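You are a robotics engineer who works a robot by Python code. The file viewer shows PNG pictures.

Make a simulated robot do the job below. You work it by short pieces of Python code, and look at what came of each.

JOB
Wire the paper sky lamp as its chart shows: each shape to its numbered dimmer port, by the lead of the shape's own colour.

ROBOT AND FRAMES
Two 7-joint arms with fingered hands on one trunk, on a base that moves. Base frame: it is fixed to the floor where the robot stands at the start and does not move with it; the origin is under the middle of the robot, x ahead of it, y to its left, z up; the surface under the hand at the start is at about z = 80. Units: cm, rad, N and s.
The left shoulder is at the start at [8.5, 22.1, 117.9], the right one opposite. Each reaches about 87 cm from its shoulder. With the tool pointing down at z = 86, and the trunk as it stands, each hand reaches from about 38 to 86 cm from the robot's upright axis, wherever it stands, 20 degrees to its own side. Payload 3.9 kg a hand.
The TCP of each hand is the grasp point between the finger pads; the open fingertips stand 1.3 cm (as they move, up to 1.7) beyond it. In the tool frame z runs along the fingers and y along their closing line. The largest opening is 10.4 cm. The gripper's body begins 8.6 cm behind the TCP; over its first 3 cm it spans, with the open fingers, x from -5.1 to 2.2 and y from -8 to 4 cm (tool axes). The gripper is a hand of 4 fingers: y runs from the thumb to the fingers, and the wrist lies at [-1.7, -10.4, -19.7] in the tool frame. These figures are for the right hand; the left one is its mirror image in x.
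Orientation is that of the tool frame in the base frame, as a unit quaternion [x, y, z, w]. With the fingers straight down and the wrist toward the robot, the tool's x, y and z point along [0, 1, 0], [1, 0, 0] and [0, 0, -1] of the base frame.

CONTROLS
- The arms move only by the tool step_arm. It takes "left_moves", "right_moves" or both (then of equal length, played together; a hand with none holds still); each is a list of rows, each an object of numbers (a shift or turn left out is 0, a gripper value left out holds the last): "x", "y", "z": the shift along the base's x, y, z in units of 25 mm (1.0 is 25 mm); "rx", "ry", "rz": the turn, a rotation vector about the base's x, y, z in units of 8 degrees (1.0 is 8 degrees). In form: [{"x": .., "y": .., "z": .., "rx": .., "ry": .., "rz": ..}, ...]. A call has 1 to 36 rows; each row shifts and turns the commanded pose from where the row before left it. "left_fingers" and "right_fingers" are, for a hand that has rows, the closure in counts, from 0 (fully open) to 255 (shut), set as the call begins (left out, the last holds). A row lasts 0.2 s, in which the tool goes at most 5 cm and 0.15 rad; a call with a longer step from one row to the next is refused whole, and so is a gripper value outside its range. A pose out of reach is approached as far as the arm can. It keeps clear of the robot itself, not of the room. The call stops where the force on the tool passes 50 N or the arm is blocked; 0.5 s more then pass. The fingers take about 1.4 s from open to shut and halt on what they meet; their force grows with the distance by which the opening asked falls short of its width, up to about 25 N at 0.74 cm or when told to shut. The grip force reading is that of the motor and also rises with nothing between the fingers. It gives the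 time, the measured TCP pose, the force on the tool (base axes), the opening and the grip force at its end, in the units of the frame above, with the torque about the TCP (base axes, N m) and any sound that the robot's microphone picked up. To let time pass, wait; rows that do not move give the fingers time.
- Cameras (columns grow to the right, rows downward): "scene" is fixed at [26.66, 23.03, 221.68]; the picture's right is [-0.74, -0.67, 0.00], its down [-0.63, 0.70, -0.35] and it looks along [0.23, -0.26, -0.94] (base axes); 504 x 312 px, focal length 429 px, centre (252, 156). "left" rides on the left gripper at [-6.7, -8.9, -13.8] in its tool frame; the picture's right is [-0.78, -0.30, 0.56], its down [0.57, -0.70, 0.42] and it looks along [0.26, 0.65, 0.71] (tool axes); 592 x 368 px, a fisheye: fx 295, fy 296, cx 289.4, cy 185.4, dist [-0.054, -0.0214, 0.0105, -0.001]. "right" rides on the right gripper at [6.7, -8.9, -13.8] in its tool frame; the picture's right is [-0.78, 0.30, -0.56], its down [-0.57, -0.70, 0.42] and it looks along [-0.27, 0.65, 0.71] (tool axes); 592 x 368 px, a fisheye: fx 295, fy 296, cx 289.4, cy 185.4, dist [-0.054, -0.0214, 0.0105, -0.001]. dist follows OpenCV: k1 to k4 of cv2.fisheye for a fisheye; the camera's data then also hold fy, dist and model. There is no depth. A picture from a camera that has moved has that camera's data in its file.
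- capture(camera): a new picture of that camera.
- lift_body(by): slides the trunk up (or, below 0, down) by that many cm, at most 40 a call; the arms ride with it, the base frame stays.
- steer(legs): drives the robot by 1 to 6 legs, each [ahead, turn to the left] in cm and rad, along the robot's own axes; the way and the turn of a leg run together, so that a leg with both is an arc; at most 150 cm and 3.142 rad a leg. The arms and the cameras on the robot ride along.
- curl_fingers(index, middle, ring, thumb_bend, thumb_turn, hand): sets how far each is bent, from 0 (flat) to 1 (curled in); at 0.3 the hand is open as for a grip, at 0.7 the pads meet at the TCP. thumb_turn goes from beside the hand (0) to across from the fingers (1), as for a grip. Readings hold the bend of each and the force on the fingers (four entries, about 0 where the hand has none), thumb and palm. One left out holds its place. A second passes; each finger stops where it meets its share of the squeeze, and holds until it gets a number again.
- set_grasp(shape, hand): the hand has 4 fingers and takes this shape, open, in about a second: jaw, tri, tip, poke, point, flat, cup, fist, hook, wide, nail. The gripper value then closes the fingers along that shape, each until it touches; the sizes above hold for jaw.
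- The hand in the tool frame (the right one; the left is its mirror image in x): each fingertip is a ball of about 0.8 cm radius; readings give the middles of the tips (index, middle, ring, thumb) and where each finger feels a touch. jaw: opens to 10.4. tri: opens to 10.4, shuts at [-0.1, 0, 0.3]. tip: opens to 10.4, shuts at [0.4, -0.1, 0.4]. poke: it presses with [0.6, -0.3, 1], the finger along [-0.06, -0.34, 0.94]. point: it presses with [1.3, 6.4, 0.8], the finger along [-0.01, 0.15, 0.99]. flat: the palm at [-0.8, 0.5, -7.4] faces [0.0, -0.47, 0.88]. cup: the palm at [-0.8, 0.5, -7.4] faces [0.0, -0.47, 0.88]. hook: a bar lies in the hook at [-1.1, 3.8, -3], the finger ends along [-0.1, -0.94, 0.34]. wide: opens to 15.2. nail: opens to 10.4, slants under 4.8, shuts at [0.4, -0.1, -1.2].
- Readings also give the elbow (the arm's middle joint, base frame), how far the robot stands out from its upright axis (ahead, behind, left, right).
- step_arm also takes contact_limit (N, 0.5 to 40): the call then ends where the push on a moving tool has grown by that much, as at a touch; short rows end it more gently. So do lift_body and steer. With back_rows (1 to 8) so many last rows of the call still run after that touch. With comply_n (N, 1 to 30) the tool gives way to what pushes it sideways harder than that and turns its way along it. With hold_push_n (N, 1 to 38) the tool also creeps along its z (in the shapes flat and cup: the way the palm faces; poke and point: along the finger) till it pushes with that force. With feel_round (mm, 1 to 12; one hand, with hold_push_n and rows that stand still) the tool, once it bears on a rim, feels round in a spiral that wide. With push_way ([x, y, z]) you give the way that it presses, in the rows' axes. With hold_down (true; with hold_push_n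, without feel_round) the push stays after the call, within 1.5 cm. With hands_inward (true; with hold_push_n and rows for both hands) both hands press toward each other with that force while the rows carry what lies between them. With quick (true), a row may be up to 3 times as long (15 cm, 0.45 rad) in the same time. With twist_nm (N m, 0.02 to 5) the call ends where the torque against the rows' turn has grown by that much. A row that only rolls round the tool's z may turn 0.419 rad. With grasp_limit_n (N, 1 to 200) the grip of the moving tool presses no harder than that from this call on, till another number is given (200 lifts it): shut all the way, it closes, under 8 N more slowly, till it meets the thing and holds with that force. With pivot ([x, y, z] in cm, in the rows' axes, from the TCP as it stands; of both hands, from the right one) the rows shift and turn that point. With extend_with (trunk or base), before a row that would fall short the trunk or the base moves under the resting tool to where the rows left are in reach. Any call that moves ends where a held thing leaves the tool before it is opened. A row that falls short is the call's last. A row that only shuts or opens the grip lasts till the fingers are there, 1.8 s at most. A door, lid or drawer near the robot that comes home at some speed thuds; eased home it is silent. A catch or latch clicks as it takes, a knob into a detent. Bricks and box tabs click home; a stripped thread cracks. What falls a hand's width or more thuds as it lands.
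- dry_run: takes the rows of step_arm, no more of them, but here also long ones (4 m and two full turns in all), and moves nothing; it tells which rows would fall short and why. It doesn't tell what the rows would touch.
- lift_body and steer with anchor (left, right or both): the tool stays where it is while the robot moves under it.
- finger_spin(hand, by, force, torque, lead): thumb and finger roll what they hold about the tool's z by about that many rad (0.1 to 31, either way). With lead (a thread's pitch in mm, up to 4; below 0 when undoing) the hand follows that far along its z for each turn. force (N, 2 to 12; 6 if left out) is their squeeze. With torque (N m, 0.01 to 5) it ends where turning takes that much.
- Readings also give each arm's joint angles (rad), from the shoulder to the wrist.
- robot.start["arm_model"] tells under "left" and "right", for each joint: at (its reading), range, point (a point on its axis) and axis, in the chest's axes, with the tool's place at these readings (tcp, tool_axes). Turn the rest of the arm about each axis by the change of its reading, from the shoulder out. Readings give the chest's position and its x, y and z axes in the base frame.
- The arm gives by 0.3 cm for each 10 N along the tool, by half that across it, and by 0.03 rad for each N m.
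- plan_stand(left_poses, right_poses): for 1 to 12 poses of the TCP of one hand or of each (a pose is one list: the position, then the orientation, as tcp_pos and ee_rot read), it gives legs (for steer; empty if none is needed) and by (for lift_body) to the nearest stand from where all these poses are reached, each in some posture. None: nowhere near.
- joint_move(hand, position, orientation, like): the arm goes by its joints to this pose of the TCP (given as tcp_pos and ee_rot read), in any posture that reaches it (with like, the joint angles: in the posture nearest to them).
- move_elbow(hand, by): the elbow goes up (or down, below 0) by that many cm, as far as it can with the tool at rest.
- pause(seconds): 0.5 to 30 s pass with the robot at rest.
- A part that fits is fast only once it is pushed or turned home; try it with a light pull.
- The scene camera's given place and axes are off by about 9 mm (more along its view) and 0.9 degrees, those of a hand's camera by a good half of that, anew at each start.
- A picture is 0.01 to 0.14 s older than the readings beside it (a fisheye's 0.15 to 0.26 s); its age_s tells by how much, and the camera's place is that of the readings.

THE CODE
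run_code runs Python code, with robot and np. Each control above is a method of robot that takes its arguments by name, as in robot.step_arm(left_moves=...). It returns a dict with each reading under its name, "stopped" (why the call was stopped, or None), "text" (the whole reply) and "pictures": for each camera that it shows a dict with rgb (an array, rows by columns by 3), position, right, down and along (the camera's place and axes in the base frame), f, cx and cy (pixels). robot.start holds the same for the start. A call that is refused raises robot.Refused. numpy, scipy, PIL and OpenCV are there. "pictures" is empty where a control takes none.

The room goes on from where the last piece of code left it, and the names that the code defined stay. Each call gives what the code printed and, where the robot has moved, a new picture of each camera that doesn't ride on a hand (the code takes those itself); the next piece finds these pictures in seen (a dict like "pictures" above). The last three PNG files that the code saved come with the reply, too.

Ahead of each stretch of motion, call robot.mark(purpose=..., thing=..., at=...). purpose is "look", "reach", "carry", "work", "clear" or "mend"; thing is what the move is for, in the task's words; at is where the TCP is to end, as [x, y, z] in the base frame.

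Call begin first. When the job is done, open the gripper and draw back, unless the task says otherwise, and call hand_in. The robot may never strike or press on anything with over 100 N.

Request:
begin()

```text
The code runs in /workdir/runs/start0.
time_s: 0.0
left_tcp_pos: [53.42, 17.74, 111.1]
left_ee_rot: [0.707, 0.707, 0.0, 0.0]
left_wrist_force: [0.1, 0.5, 0.2]
left_wrist_torque: [-0.01, 0.04, 0.02]
left_gripper_width: 10.39
left_grip_force: 0.1
left_shape: jaw
left_bend: [0.3, 0.3, 0.3, 0.3, 0.98]
left_finger forces: [0.0, 0.0, 0.0, 0.0, 0.0, 0.0]
left_fingertips: [[-1.12, 5.91, 0.32], [1.04, 5.97, 0.39], [3.42, 6.05, 0.08], [-0.04, -6.03, 0.07]]
left_joint angles: [0.853, 1.082, -0.428, 2.276, 1.025, -1.763, 1.049]
left_elbow: [26.31, 44.0, 112.1]
right_tcp_pos: [55.27, -25.02, 113.33]
right_ee_rot: [0.707, 0.707, 0.0, -0.001]
right_wrist_force: [0.6, 0.7, 0.1]
right_wrist_torque: [0.03, 0.01, -0.01]
right_gripper_width: 10.36
right_grip_force: 0.0
right_shape: jaw
right_bend: [0.3, 0.3, 0.3, 0.3, 0.98]
right_finger forces: [0.0, 0.1, 0.1, 0.0, 0.0, 0.0]
right_fingertips: [[1.23, 5.9, 0.25], [-1.18, 5.99, 0.39], [-3.45, 5.85, -0.01], [-0.03, -6.0, 0.13]]
right_joint angles: [0.756, 1.176, -0.248, 2.171, 1.112, -1.707, 0.852]
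right_elbow: [23.43, -46.3, 112.84]
trunk travel left (down, up): [-62.5, 31.5]
robot x, y, heading: [0.12, -0.07, -0.001]
stands out: [63.0, 23.5, 51.8, 54.3]
chest position: [-0.04, -0.04, 117.31]
chest axes: [[1.0, 0.0, -0.0002], [0.0, 1.0, 0.0], [0.0002, 0.0, 1.0]]
at 0 s; pictures: scene
```

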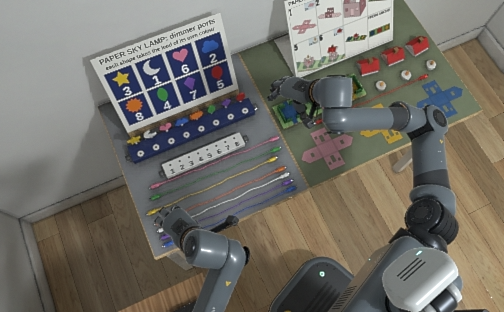

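```python
from PIL import Image
import cv2, json
print(robot.start.keys())
print({k:v for k,v in robot.start.items() if k not in ('pictures','text')})
P={}
for c in ['scene','left','right']:
    r=robot.capture(camera=c)
    p=r['pictures'][c]
    P[c]=p
    print(c,{k:v for k,v in p.items() if k!='rgb'})
    im=Image.fromarray(p['rgb'])
    s=3 if c=='scene' else 2
    im.resize((im.width*s,im.height*s),Image.LANCZOS).save(f'{c}0.png')
```

```text
dict_keys(['stopped', 'text', 'time_s', 'left_tcp_pos', 'left_ee_rot', 'left_wrist_force', 'left_wrist_torque', 'left_gripper_width', 'left_grip_force', 'left_shape', 'left_bend', 'left_finger forces', 'left_fingertips', 'left_joint angles', 'left_elbow', 'right_tcp_pos', 'right_ee_rot', 'right_wrist_force', 'right_wrist_torque', 'right_gripper_width', 'right_grip_force', 'right_shape', 'right_bend', 'right_finger forces', 'right_fingertips', 'right_joint angles', 'right_elbow', 'trunk travel left (down, up)', 'robot x, y, heading', 'stands out', 'chest position', 'chest axes', 'pictures', 'arm_model'])
{'stopped': None, 'time_s': 0.0, 'left_tcp_pos': [53.42, 17.74, 111.1], 'left_ee_rot': [0.707, 0.707, 0.0, 0.0], 'left_wrist_force': [0.1, 0.5, 0.2], 'left_wrist_torque': [-0.01, 0.04, 0.02], 'left_gripper_width': 10.39, 'left_grip_force': 0.1, 'left_shape': 'jaw', 'left_bend': [0.3, 0.3, 0.3, 0.3, 0.98], 'left_finger forces': [0.0, 0.0, 0.0, 0.0, 0.0, 0.0], 'left_fingertips': [[-1.12, 5.91, 0.32], [1.04, 5.97, 0.39], [3.42, 6.05, 0.08], [-0.04, -6.03, 0.07]], 'left_joint angles': [0.853, 1.082, -0.428, 2.276, 1.025, -1.763, 1.049], 'left_elbow': [26.31, 44.0, 112.1], 'right_tcp_pos': [55.27, -25.02, 113.33], 'right_ee_rot': [0.707, 0.707, 0.0, -0.001], 'right_wrist_force': [0.6, 0.7, 0.1], 'right_wrist_torque': [0.03, 0.01, -0.01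], 'right_gripper_width': 10.36, 'right_grip_force': 0.0, 'right_shape': 'jaw', 'right_bend': [0.3, 0.3, 0.3, 0.3, 0.98], 'right_finger forces': [0.0, 0.1, 0.1, 0.0, 0.0, 0.0], 'right_fingertips': [[1.23, 5.9, 0.25], [-1.18, 5.99, 0.39], [-3.45, 5.85, -0.01], [-0.03, -6.0, 0.13]], 'right_joint angles': [0.756, 1.176, -0.248, 2.171, 1.112, -1.707, 0.852], 'right_elbow': [23.43, -46.3, 112.84], 'trunk travel left (down, up)': [-62.5, 31.5], 'robot x, y, heading': [0.12, -0.07, -0.001], 'stands out': [63.0, 23.5, 51.8, 54.3], 'chest position': [-0.04, -0.04, 117.31], 'chest axes': [[1.0, 0.0, -0.0002], [0.0, 1.0, 0.0], [0.0002, 0.0, 1.0]], 'arm_model': {'left': {'at': [0.85329, 1.08193, -0.42813, 2.27626, 1.02468, -1.76208, 1.04894], 'range': [[-1.15192, 2.96706], [-0.40143, 2.56563], [-2.56563, 2.56563], [0.03491, 2.51327], [-2.86234, 2.86234], [-2.00713, 2.00713], [-3.00197, 3.00197]], 'point': [[6.98, 15.36, 0.01], [8.53, 22.1, 0.68], [13.17, 29.13, -1.38], [26.43, 44.28, -5.04], [32.24, 36.01, 0.03], [42.9, 19.36, 13.59], [46.21, 19.36, 9.2]], 'axis': [[0.0001, -0.9553, -0.2955], [0.6574, -0.2226, 0.7199], [-0.5347, -0.811, 0.2374], [0.2102, -0.3998, -0.8922], [-0.2764, 0.851, -0.4465], [-0.6922, -0.4986, -0.5218], [-0.6019, 0.0, 0.7986]], 'slides': [False, False, False, False, False, False, False], 'tcp': [53.35, 17.68, -6.06], 'tool_axes': [[0.0, 1.0, 0.0], [1.0, 0.0, 0.0001], [0.0001, 0.0, -1.0]]}, 'right': {'at': [0.7559, 1.17618, -0.24766, 2.17206, 1.11212, -1.70693, 0.85172], 'range': [[-1.15192, 2.96706], [-0.40143, 2.56563], [-2.56563, 2.56563], [0.03491, 2.51327], [-2.86234, 2.86234], [-2.00713, 2.00713], [-3.00197, 3.00197]], 'point': [[6.98, -15.35, 0.01], [8.39, -22.14, 0.54], [12.2, -29.7, -1.35], [23.57, -46.43, -4.39], [30.85, -39.93, 1.31], [44.75, -26.71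, 15.71], [48.06, -26.71, 11.32]], 'axis': [[-0.0001, -0.9553, 0.2955], [-0.7275, -0.2027, -0.6555], [0.4391, -0.8716, -0.2178], [-0.3328, -0.383, 0.8617], [0.4398, 0.7453, 0.5011], [0.6007, -0.6589, 0.4528], [0.6018, -0.0002, -0.7986]], 'slides': [False, False, False, False, False, False, False], 'tcp': [55.19, -25.03, -3.94], 'tool_axes': [[0.0003, 1.0, 0.0], [1.0, -0.0003, 0.0], [0.0, 0.0, -1.0]]}}}
scene {'position': array([ 26.66,  23.03, 221.68]), 'right': array([-0.7423, -0.67  ,  0.    ]), 'down': array([-0.628 ,  0.6957, -0.3488]), 'along': array([ 0.2337, -0.2589, -0.9372]), 'f': 428.6, 'cx': 252.0, 'cy': 156.0, 'age_s': 0.015}
left {'position': array([ 44.37,  10.86, 124.87]), 'right': array([-0.2955, -0.7761, -0.557 ]), 'down': array([-0.7016,  0.5721, -0.4248]), 'along': array([ 0.6484,  0.2652, -0.7136]), 'f': 295.0, 'cx': 289.4, 'cy': 185.4, 'fy': 296.0, 'dist': array([-0.054 , -0.0214,  0.0105, -0.001 ]), 'model': 'fisheye', 'age_s': 0.212}
right {'position': array([ 46.33, -18.43, 127.08]), 'right': array([ 0.2974, -0.7753,  0.5572]), 'down': array([-0.7016, -0.5732, -0.4232]), 'along': array([ 0.6475, -0.2651, -0.7144]), 'f': 295.0, 'cx': 289.4, 'cy': 185.4, 'fy': 296.0, 'dist': array([-0.054 , -0.0214,  0.0105, -0.001 ]), 'model': 'fisheye', 'age_s': 0.248}
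at 0 s; pictures: scene0.png, left0.png, right0.png
```

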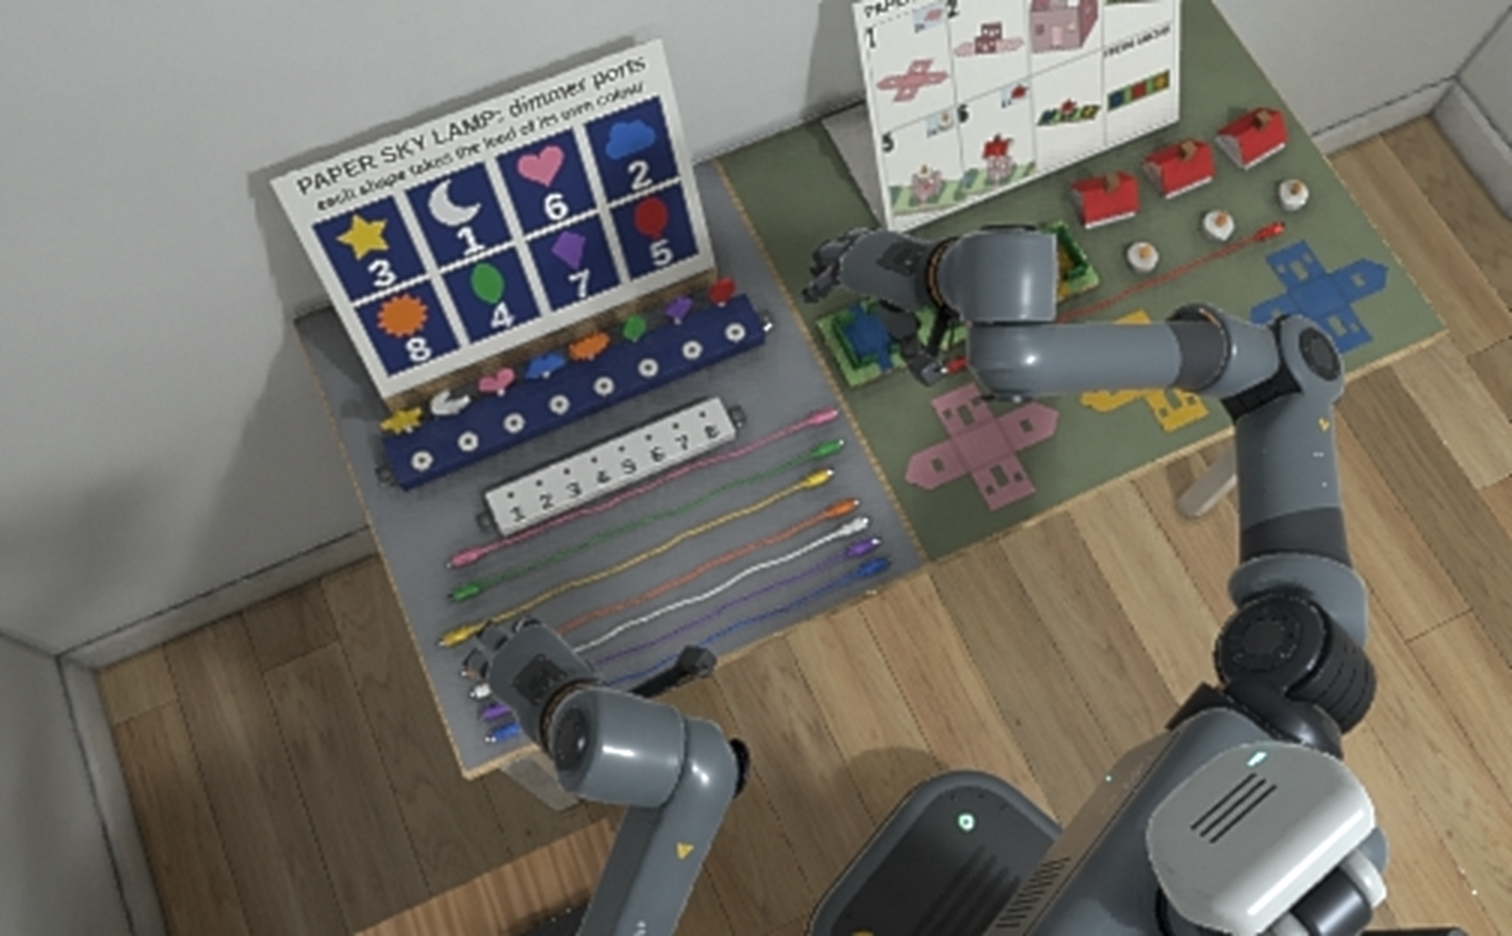

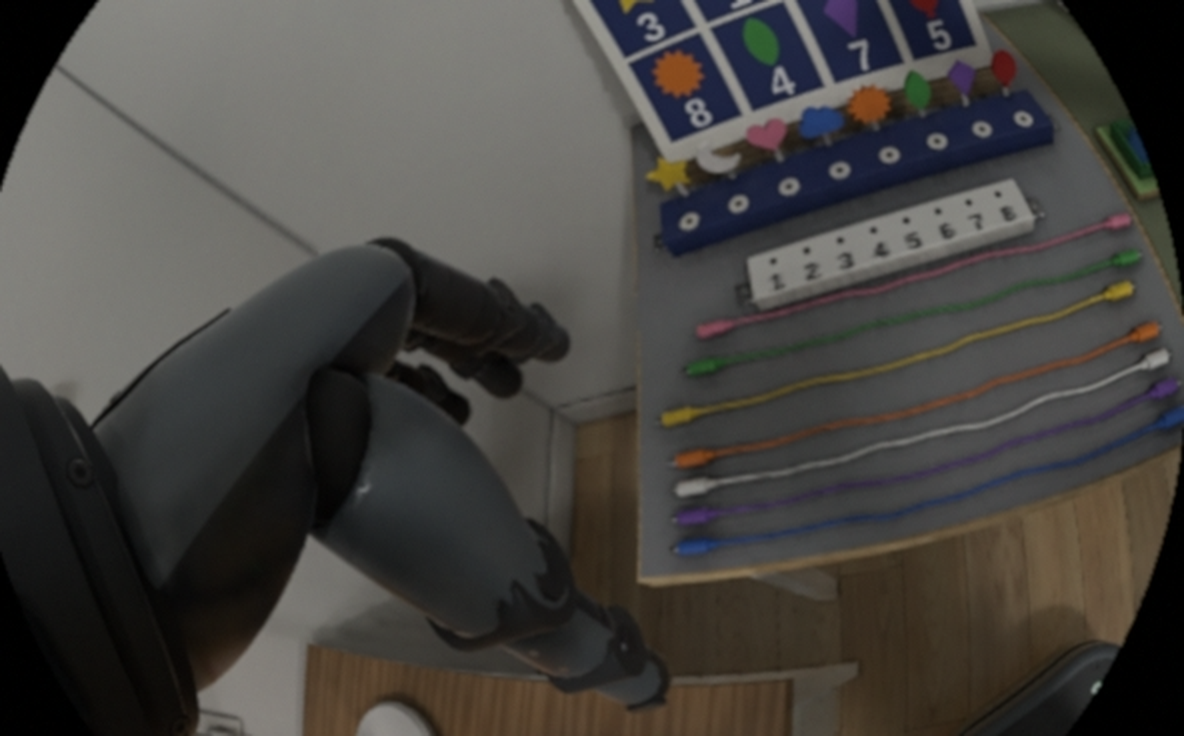

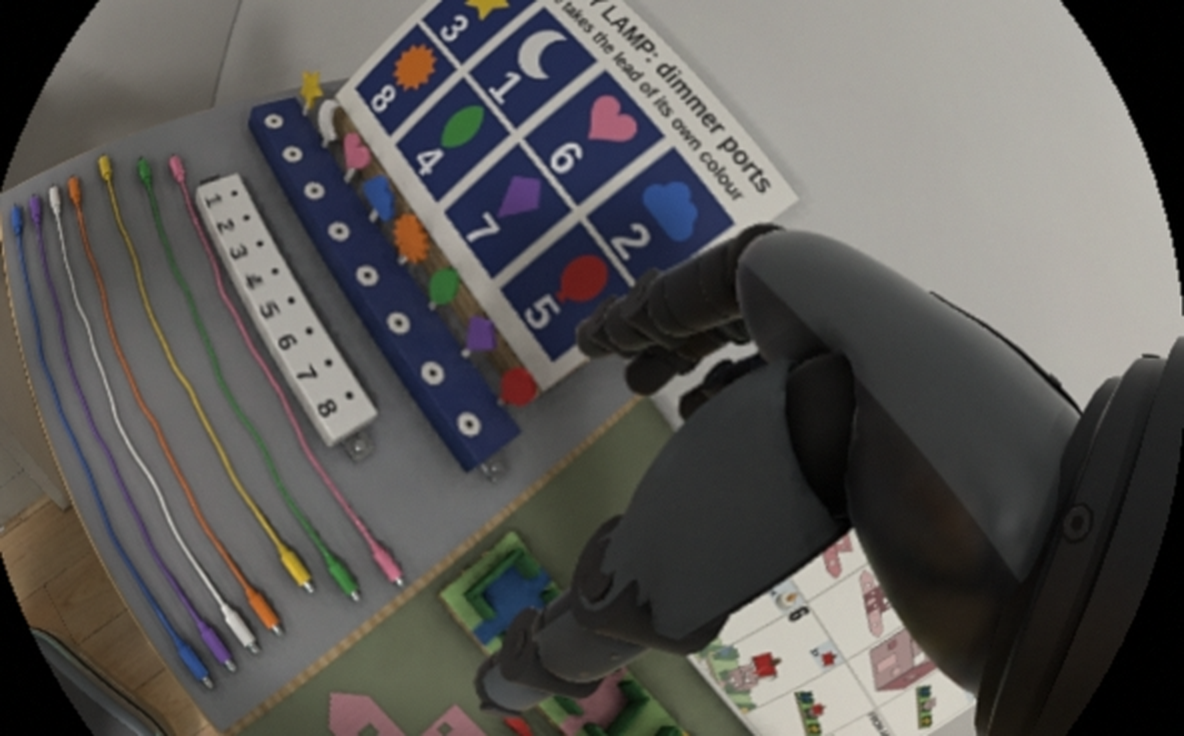

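```python
from scipy.spatial.transform import Rotation as Rot
def ray(p,u,v):
    x=(u-p['cx'])/p['f']; y=(v-p['cy'])/p.get('fy',p['f'])
    if p.get('model')=='fisheye':
        k=p['dist']; td=np.hypot(x,y); t=td
        for _ in range(20):
            t2=t*t
            f=t*(1+k[0]*t2+k[1]*t2**2+k[2]*t2**3+k[3]*t2**4)-td
            df=1+3*k[0]*t2+5*k[1]*t2**2+7*k[2]*t2**3+9*k[3]*t2**4
            t-=f/df
        s=np.sin(t)/max(td,1e-9)
        d=np.array([x*s,y*s,np.cos(t)])
    else:
        d=np.array([x,y,1.]); d/=np.linalg.norm(d)
    return d[0]*p['right']+d[1]*p['down']+d[2]*p['along']
def proj(p,X):
    X=np.asarray(X,float); D=X-p['position']
    x=D@p['right']; y=D@p['down']; z=D@p['along']
    if p.get('model')=='fisheye':
        k=p['dist']; r=np.hypot(x,y); t=np.arctan2(r,z); t2=t*t
        td=t*(1+k[0]*t2+k[1]*t2**2+k[2]*t2**3+k[3]*t2**4)
        s=td/np.maximum(r,1e-9)
        return np.stack([p['cx']+p['f']*x*s,p['cy']+p['fy']*y*s],-1)
    return np.stack([p['cx']+p['f']*x/z,p['cy']+p['f']*y/z],-1)
def onz(p,u,v,z):
    d=ray(p,u,v); return p['position']+d*(z-p['position'][2])/d[2]
def tri(obs):
    A=np.zeros((3,3)); b=np.zeros(3)
    for p,u,v in obs:
        d=ray(p,u,v); M=np.eye(3)-np.outer(d,d); A+=M; b+=M@p['position']
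    X=np.linalg.solve(A,b)
    return X,[float(np.linalg.norm(proj(p,X)-[u,v])) for p,u,v in obs]
def ortho(p,x0,x1,y0,y1,z,s=15,grid=5):
    # picture: up = +x, left=+y
    H=int((x1-x0)*s); W=int((y1-y0)*s)
    xs=x1-(np.arange(H)+.5)/s; ys=y1-(np.arange(W)+.5)/s
    X=np.stack([*np.meshgrid(xs,ys,indexing='ij'),np.full((H,W),z)],-1)
    uv=proj(p,X).astype(np.float32)
    im=cv2.remap(p['rgb'],uv[...,0],uv[...,1],cv2.INTER_CUBIC)
    if grid:
        for x in np.arange(np.ceil(x0/grid)*grid,x1,grid):
            r=int((x1-x)*s); cv2.line(im,(0,r),(12,r),(255,255,0),1); cv2.putText(im,f'{x:g}',(14,r+4),0,0.45,(255,255,0),1)
        for y in np.arange(np.ceil(y0/grid)*grid,y1,grid):
            c=int((y1-y)*s); cv2.line(im,(c,0),(c,12),(255,255,0),1); cv2.putText(im,f'{y:g}',(c-10,26),0,0.45,(255,255,0),1)
        for x in np.arange(np.ceil(x0/grid)*grid,x1,grid):
            for y in np.arange(np.ceil(y0/grid)*grid,y1,grid):
                cv2.circle(im,(int((y1-y)*s),int((x1-x)*s)),1,(0,255,255),-1)
    return im
def save(im,n): Image.fromarray(im).save(n)
def crop(p,u0,u1,v0,v1,s=6):
    im=p['rgb'][v0:v1,u0:u1]
    return cv2.resize(im,None,fx=s,fy=s,interpolation=cv2.INTER_CUBIC)
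save(ortho(P['scene'],20,100,-80,35,80,12),'a.png')
save(ortho(P['left'],25,95,-35,35,80,15),'b.png')
save(ortho(P['right'],25,95,-35,35,80,15),'c.png')
```

```text
at 0 s; pictures: a.png, b.png, c.png
```

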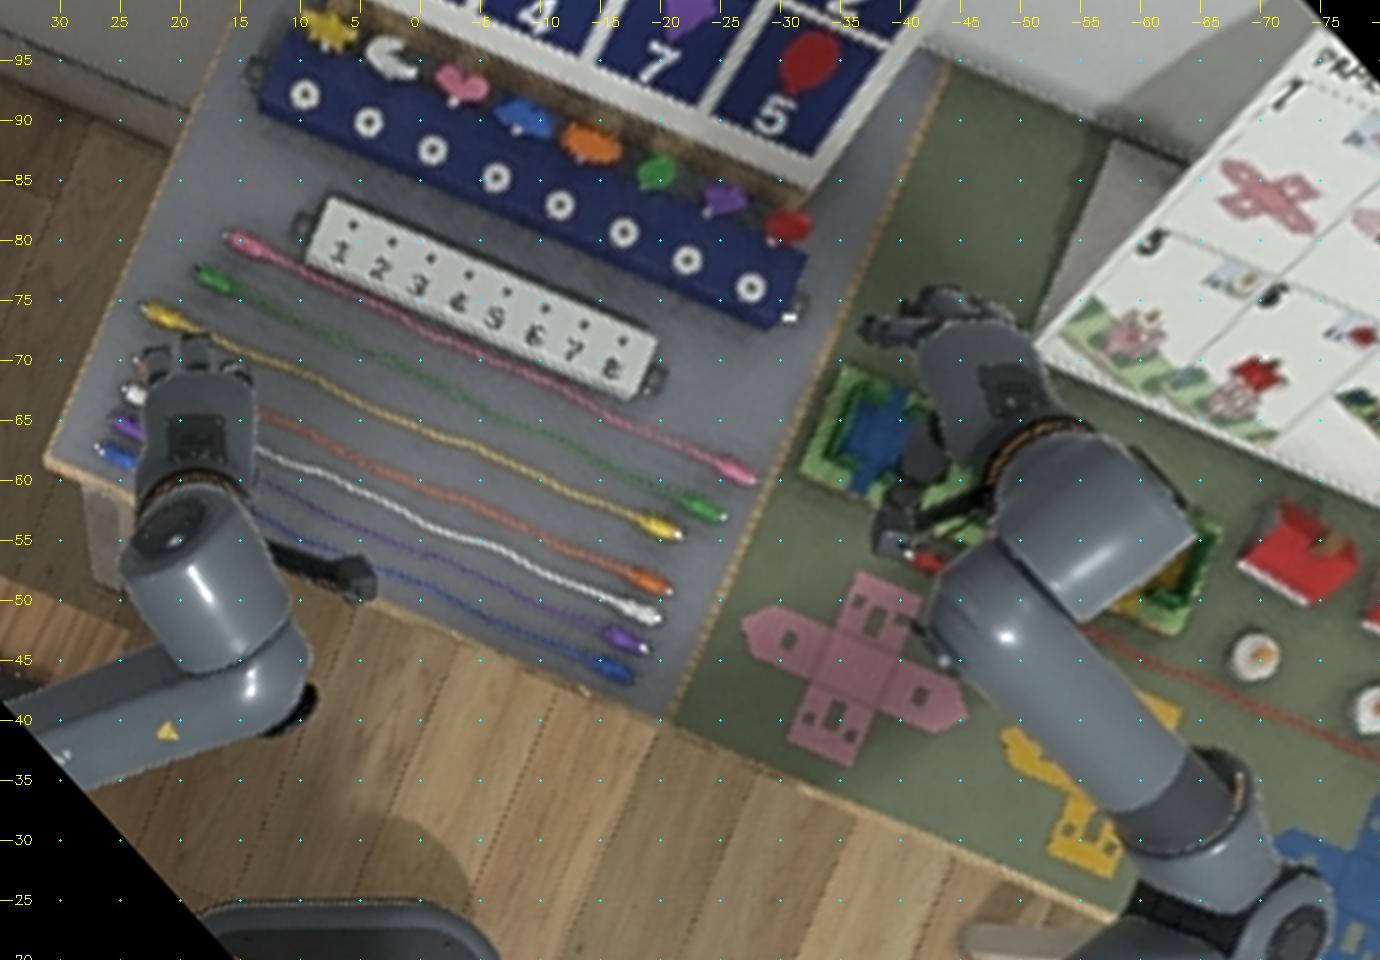

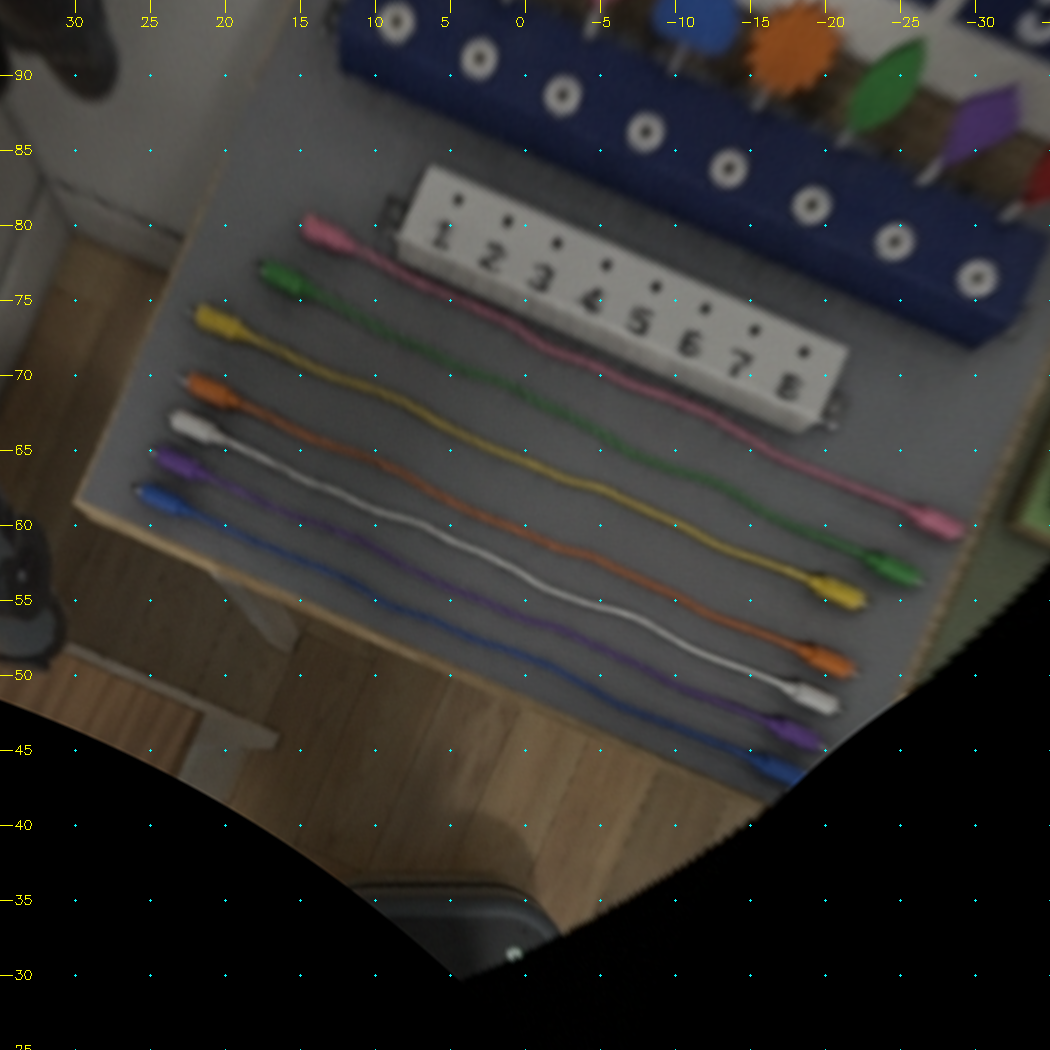

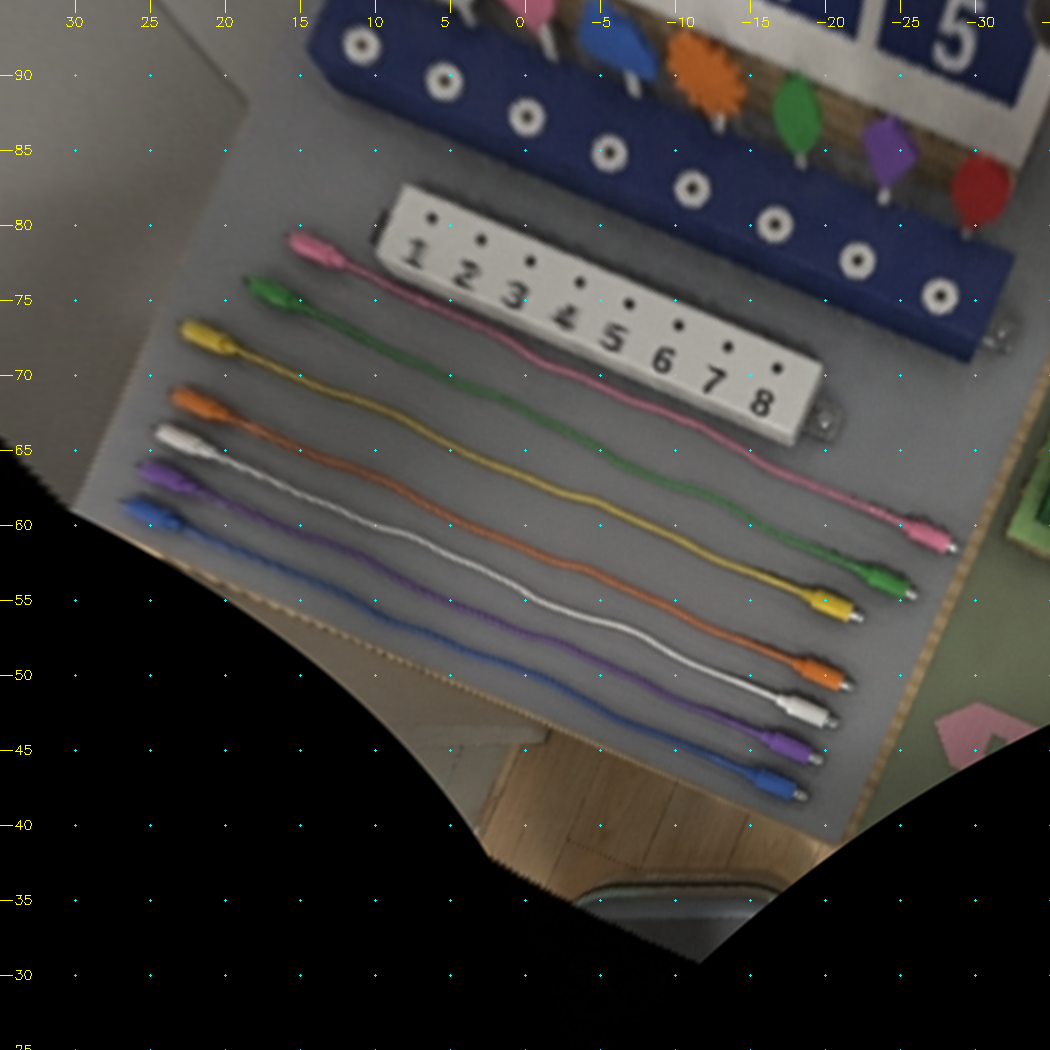

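```python
save(crop(P['right'],70,220,250,355,9),'a.png')
save(crop(P['right'],90,280,35,250,5),'b.png')
save(crop(P['left'],315,540,20,170,6),'c.png')
```

```text
at 0 s; pictures: a.png, b.png, c.png
```

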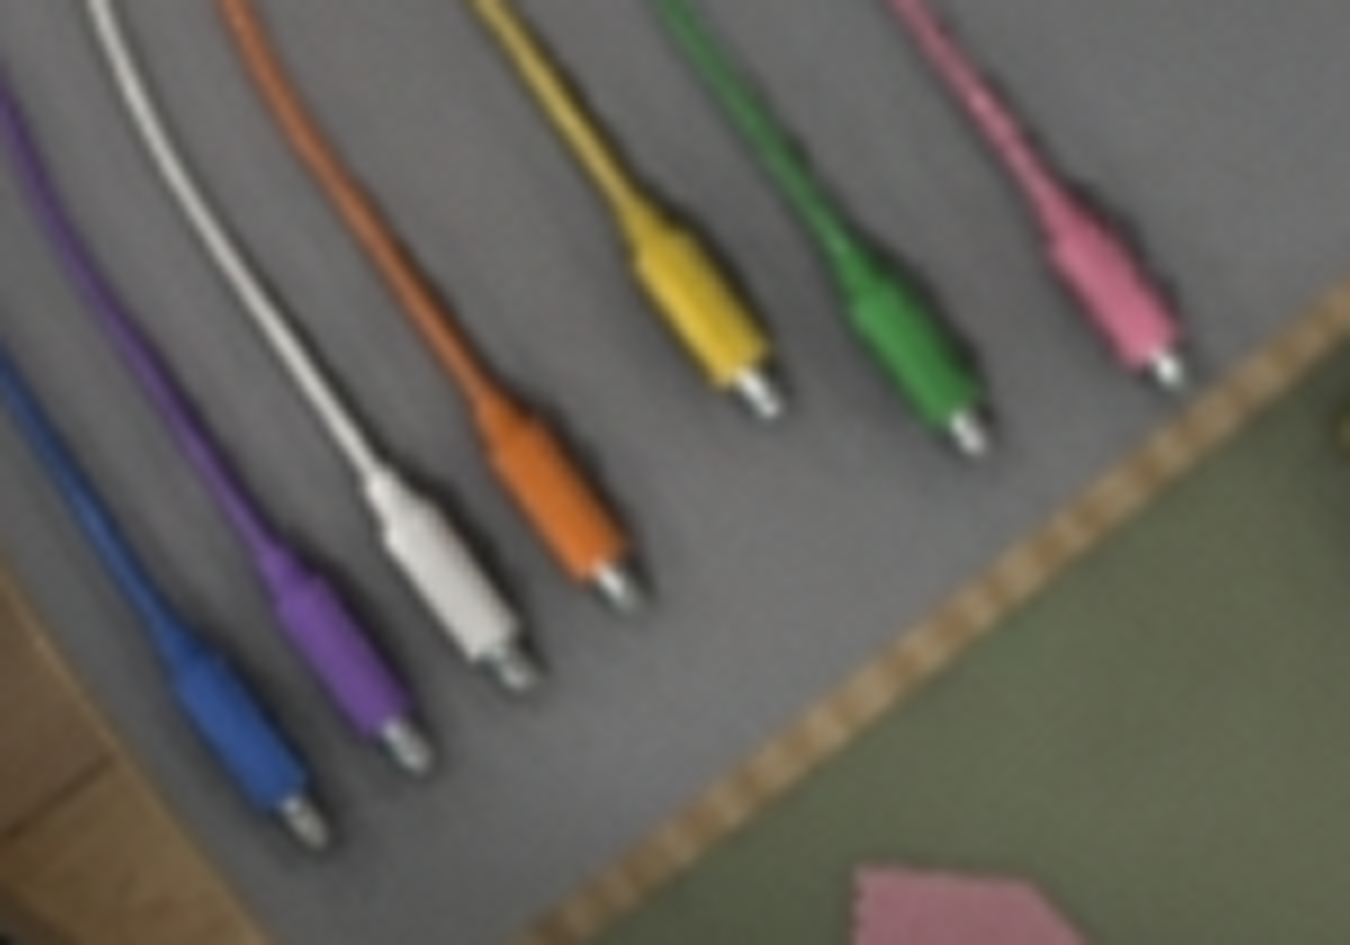

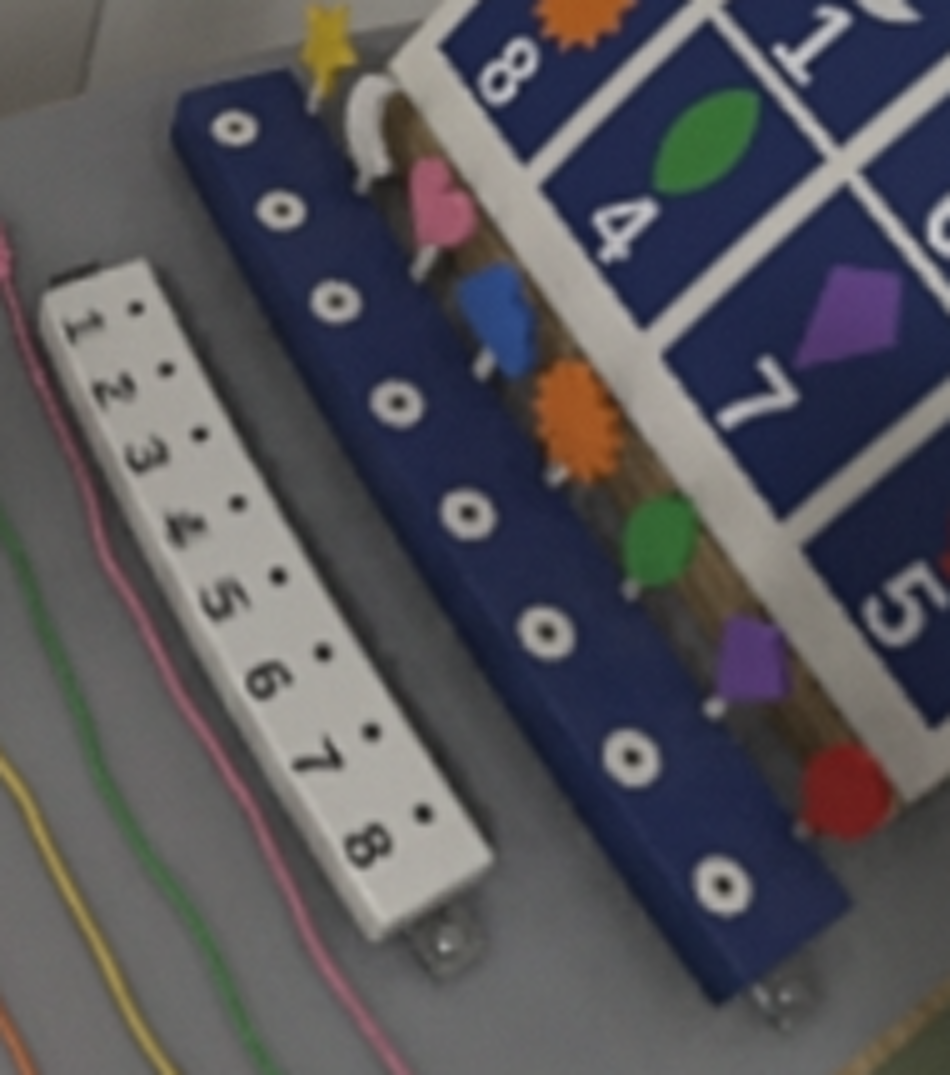

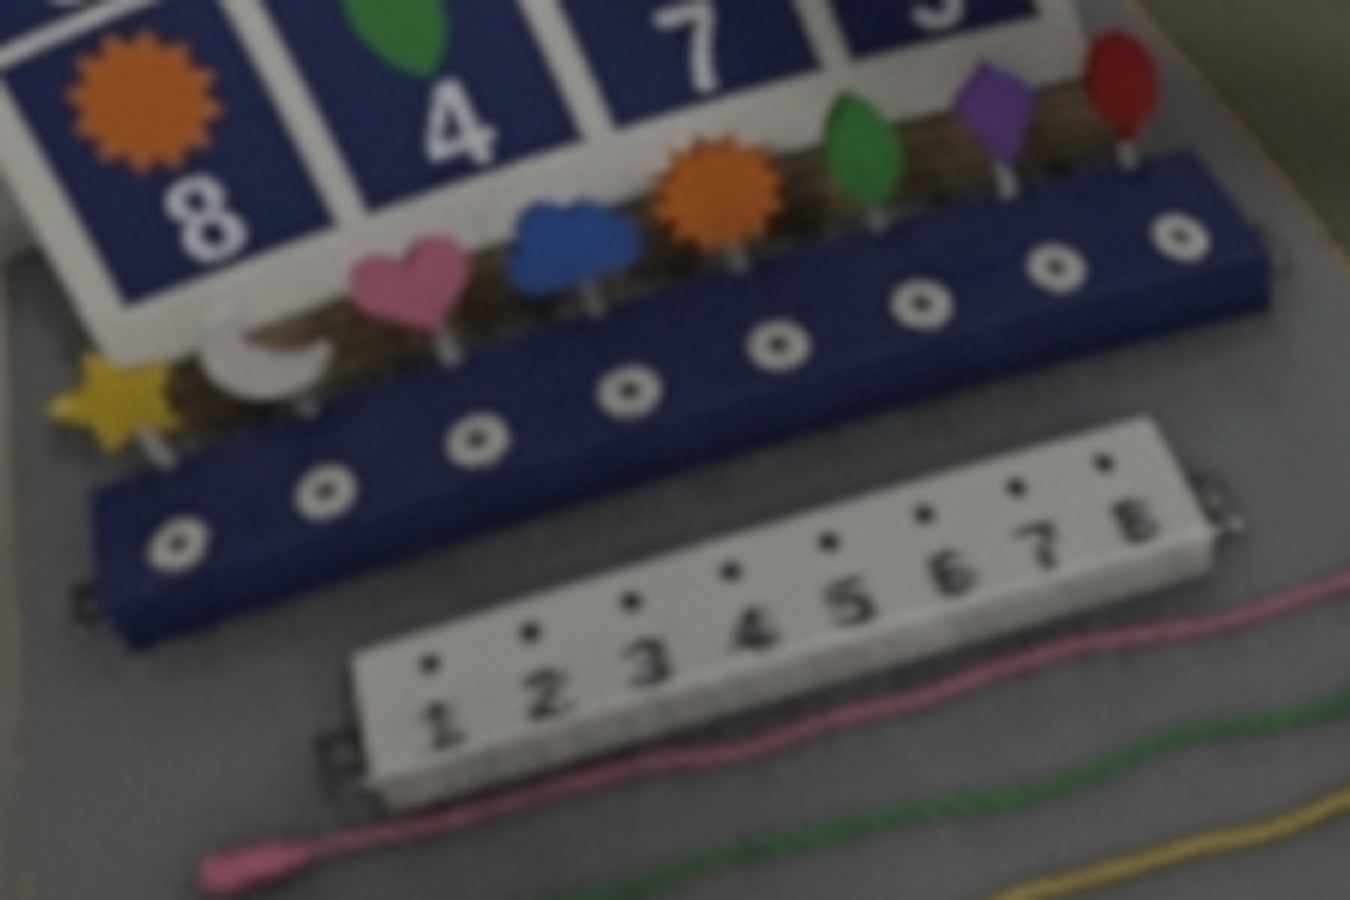

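```python
def dark_centroid(p,u,v,r=2.6,it=4):
    g=p['rgb'].astype(float).mean(2)
    s=8
    for _ in range(it):
        n=int(r*s)
        xs=np.arange(-n,n+1)/s
        U,V=np.meshgrid(u+xs,v+xs)
        w=cv2.remap(g.astype(np.float32),U.astype(np.float32),V.astype(np.float32),cv2.INTER_CUBIC)
        m=(U-u)**2+(V-v)**2<=r*r
        lo=w[m].min(); hi=np.percentile(w[m],80)
        ww=np.clip((lo+0.6*(hi-lo))-w,0,None)*m
        u=(ww*U).sum()/ww.sum(); v=(ww*V).sum()/ww.sum()
    return u,v
def c2p(x,y,u0,v0,s): return (u0+(x+.5)/s-.5, v0+(y+.5)/s-.5)
Rl=[c2p(x,y,90,35,5) for x,y in [(234,128),(281,210),(336,302),(398,403),(468,513),(547,632),(632,758),(723,886)]]
Rd=[c2p(x,y,90,35,5) for x,y in [(136,307),(166,369),(200,433),(237,502),(278,576),(323,652),(371,732),(423,814)]]
Ll=[c2p(x,y,315,20,6) for x,y in [(177,543),(325,491),(477,439),(629,390),(778,344),(921,303),(1056,268),(1180,236)]]
Ld=[c2p(x,y,315,20,6) for x,y in [(430,663),(530,632),(630,601),(730,571),(828,542),(924,514),(1017,487),(1104,462)]]
Sl=[c2p(x,y,0,0,3) for x,y in [(421,460),(467,441),(513,422),(559,404),(603,385),(648,368),(691,349),(735,331)]]
Sd=[c2p(x,y,0,0,3) for x,y in [(511,495),(539,483),(567,471),(594,460),(622,449),(649,437),(676,426),(703,415)]]
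OB={}
OB['right']=np.array([dark_centroid(P['right'],*q,r=2.0) for q in Rl+Rd])
OB['left']=np.array([dark_centroid(P['left'],*q,r=2.0) for q in Ll+Ld])
OB['scene']=np.array([dark_centroid(P['scene'],*q,r=1.3) for q in Sl+Sd])
for i in range(16):
    X,e=tri([(P[c],*OB[c][i]) for c in ['left','right']])
    X3,e3=tri([(P[c],*OB[c][i]) for c in ['left','right','scene']])
    print(i,X.round(2),np.round(e,1),X3.round(2),np.round(e3,1))
print(OB['scene']-np.array(Sl+Sd))
print(robot.start['text'][:300])
import inspect
print([m for m in dir(robot) if not m.startswith('_')])
```

```text
0 [88.76  8.7  83.87] [1.9 1.8] [90.59  9.37 82.35] [3.4 3.1 1.7]
1 [86.66  3.65 83.75] [2.  1.9] [88.3   4.12 82.35] [3.3 3.2 1.8]
2 [84.53 -1.41 83.65] [1.9 1.9] [86.   -1.1  82.37] [3.2 3.2 1.9]
3 [82.36 -6.51 83.59] [1.9 2. ] [83.68 -6.33 82.41] [3.1 3.3 2. ]
4 [ 80.18 -11.6   83.54] [1.9 2. ] [ 81.35 -11.54  82.48] [2.8 3.5 2.1]
5 [ 78.05 -16.76  83.41] [1.9 2. ] [ 79.09 -16.78  82.47] [2.5 3.6 2.2]
6 [ 75.81 -21.87  83.39] [1.9 2.1] [ 76.71 -21.94  82.6 ] [2.2 3.8 2.2]
7 [ 73.68 -27.05  83.28] [1.8 2.1] [ 74.42 -27.13  82.67] [1.8 3.8 2.2]
8 [78.77  4.83 82.92] [2.  1.9] [80.08  5.32 81.6 ] [3.4 3.4 1.9]
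9 [77.45  1.75 82.88] [2.1 2. ] [78.66  2.13 81.65] [3.3 3.5 2. ]
10 [76.13 -1.33 82.84] [2.1 2. ] [77.24 -1.04 81.7 ] [3.1 3.6 2. ]
11 [74.84 -4.41 82.76] [2. 2.] [75.87 -4.19 81.71] [3.  3.6 2.1]
12 [73.5  -7.52 82.72] [2.1 2.1] [74.45 -7.36 81.76] [2.9 3.8 2.1]
13 [ 72.19 -10.64  82.65] [2.1 2.2] [ 73.06 -10.52  81.77] [2.7 3.9 2.2]
14 [ 70.87 -13.75  82.61] [2.  2.1] [ 71.65 -13.67  81.85] [2.4 3.9 2.2]
15 [ 69.52 -16.85  82.59] [2.  2.2] [ 70.24 -16.8   81.92] [2.2 4.1 2.3]
[[ 0.121669   -0.0240686 ]
 [ 0.22995599 -0.01384327]
 [ 0.16253741  0.10761   ]
 [-0.08550981 -0.07943371]
 [ 0.16097637  0.1285215 ]
 [-0.10775379 -0.31370949]
 [ 0.20949249  0.12957632]
 [-0.03043745  0.18436651]
 [-0.17805931 -0.13092512]
 [-0.12514272 -0.08549445]
 [-0.19919151  0.05185241]
 [-0.07591427 -0.11190884]
 [-0.24844569 -0.23372228]
 [-0.20508442 -0.03784715]
 [-0.20393526 -0.14177698]
 [-0.27875276 -0.26700285]]
time_s: 0.0
left_tcp_pos: [53.42, 17.74, 111.1]
left_ee_rot: [0.707, 0.707, 0.0, 0.0]
left_wrist_force: [0.1, 0.5, 0.2]
left_wrist_torque: [-0.01, 0.04, 0.02]
left_gripper_width: 10.39
left_grip_force: 0.1
left_shape: jaw
left_bend: [0.3, 0.3, 0.3, 0.3, 0.98]
left_finger forces: [0.0, 0.0, 0.0, 0.0,
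['Refused', 'start']
at 0 s; pictures: none, as the robot has not moved
```

```python
S=P['scene']
for n,(x,y,z) in {'roomcornerL':(95,672,0),'wall_back1':(365,565,0),'wall_left1':(200,925,0),'roomcornerR':(1452,118,0),'wallR':(1510,175,0),'leg_foot':(1190,510,0),'basefront':(960,775,25),'basefront2':(815,920,25)}.items():
    print(n,onz(S,x/3,y/3,z).round(1))
print('bench corner',tri([(S,615/3,818/3),(P['left'],793/2,683/2)]))
for z in (40,50,60,75):
    print(z,onz(S,615/3,818/3,z).round(1),onz(S,345/3,935/3,z).round(1),onz(P['left'],793/2,683/2,z).round(1),onz(P['left'],310/2,648/2,z).round(1))
save(crop(S,90,260,230,312,7),'a.png')
save(crop(P['left'],130,592,270,368,3),'b.png')
save(crop(S,260,504,30,190,6),'c.png')
```

```text
roomcornerL [141.8  66.8   0. ]
wall_back1 [121.5  22.4   0. ]
wall_left1 [95.9 81.1  0. ]
roomcornerR [  27.4 -190.4    0. ]
wallR [  11.5 -186.4    0. ]
leg_foot [ 17.9 -85.    0. ]
basefront [ 20.1 -15.3  25. ]
basefront2 [22.7 14.7 25. ]
bench corner (array([47.61585091, 23.56348772, 71.13321694]), [0.24540196956976668, 0.414683283245967])
40 [52.  23.7 40. ] [68.1 58.5 40. ] [49.4 30.9 40. ] [ 98.5 145.   40. ]
50 [50.6 23.7 50. ] [65.9 56.6 50. ] [48.8 28.5 50. ] [ 92.1 129.2  50. ]
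60 [49.2 23.6 60. ] [63.6 54.6 60. ] [48.2 26.1 60. ] [ 85.7 113.4  60. ]
75 [47.1 23.6 75. ] [60.1 51.7 75. ] [47.3 22.6 75. ] [76.2 89.7 75. ]
at 0 s; pictures: a.png, b.png, c.png
```

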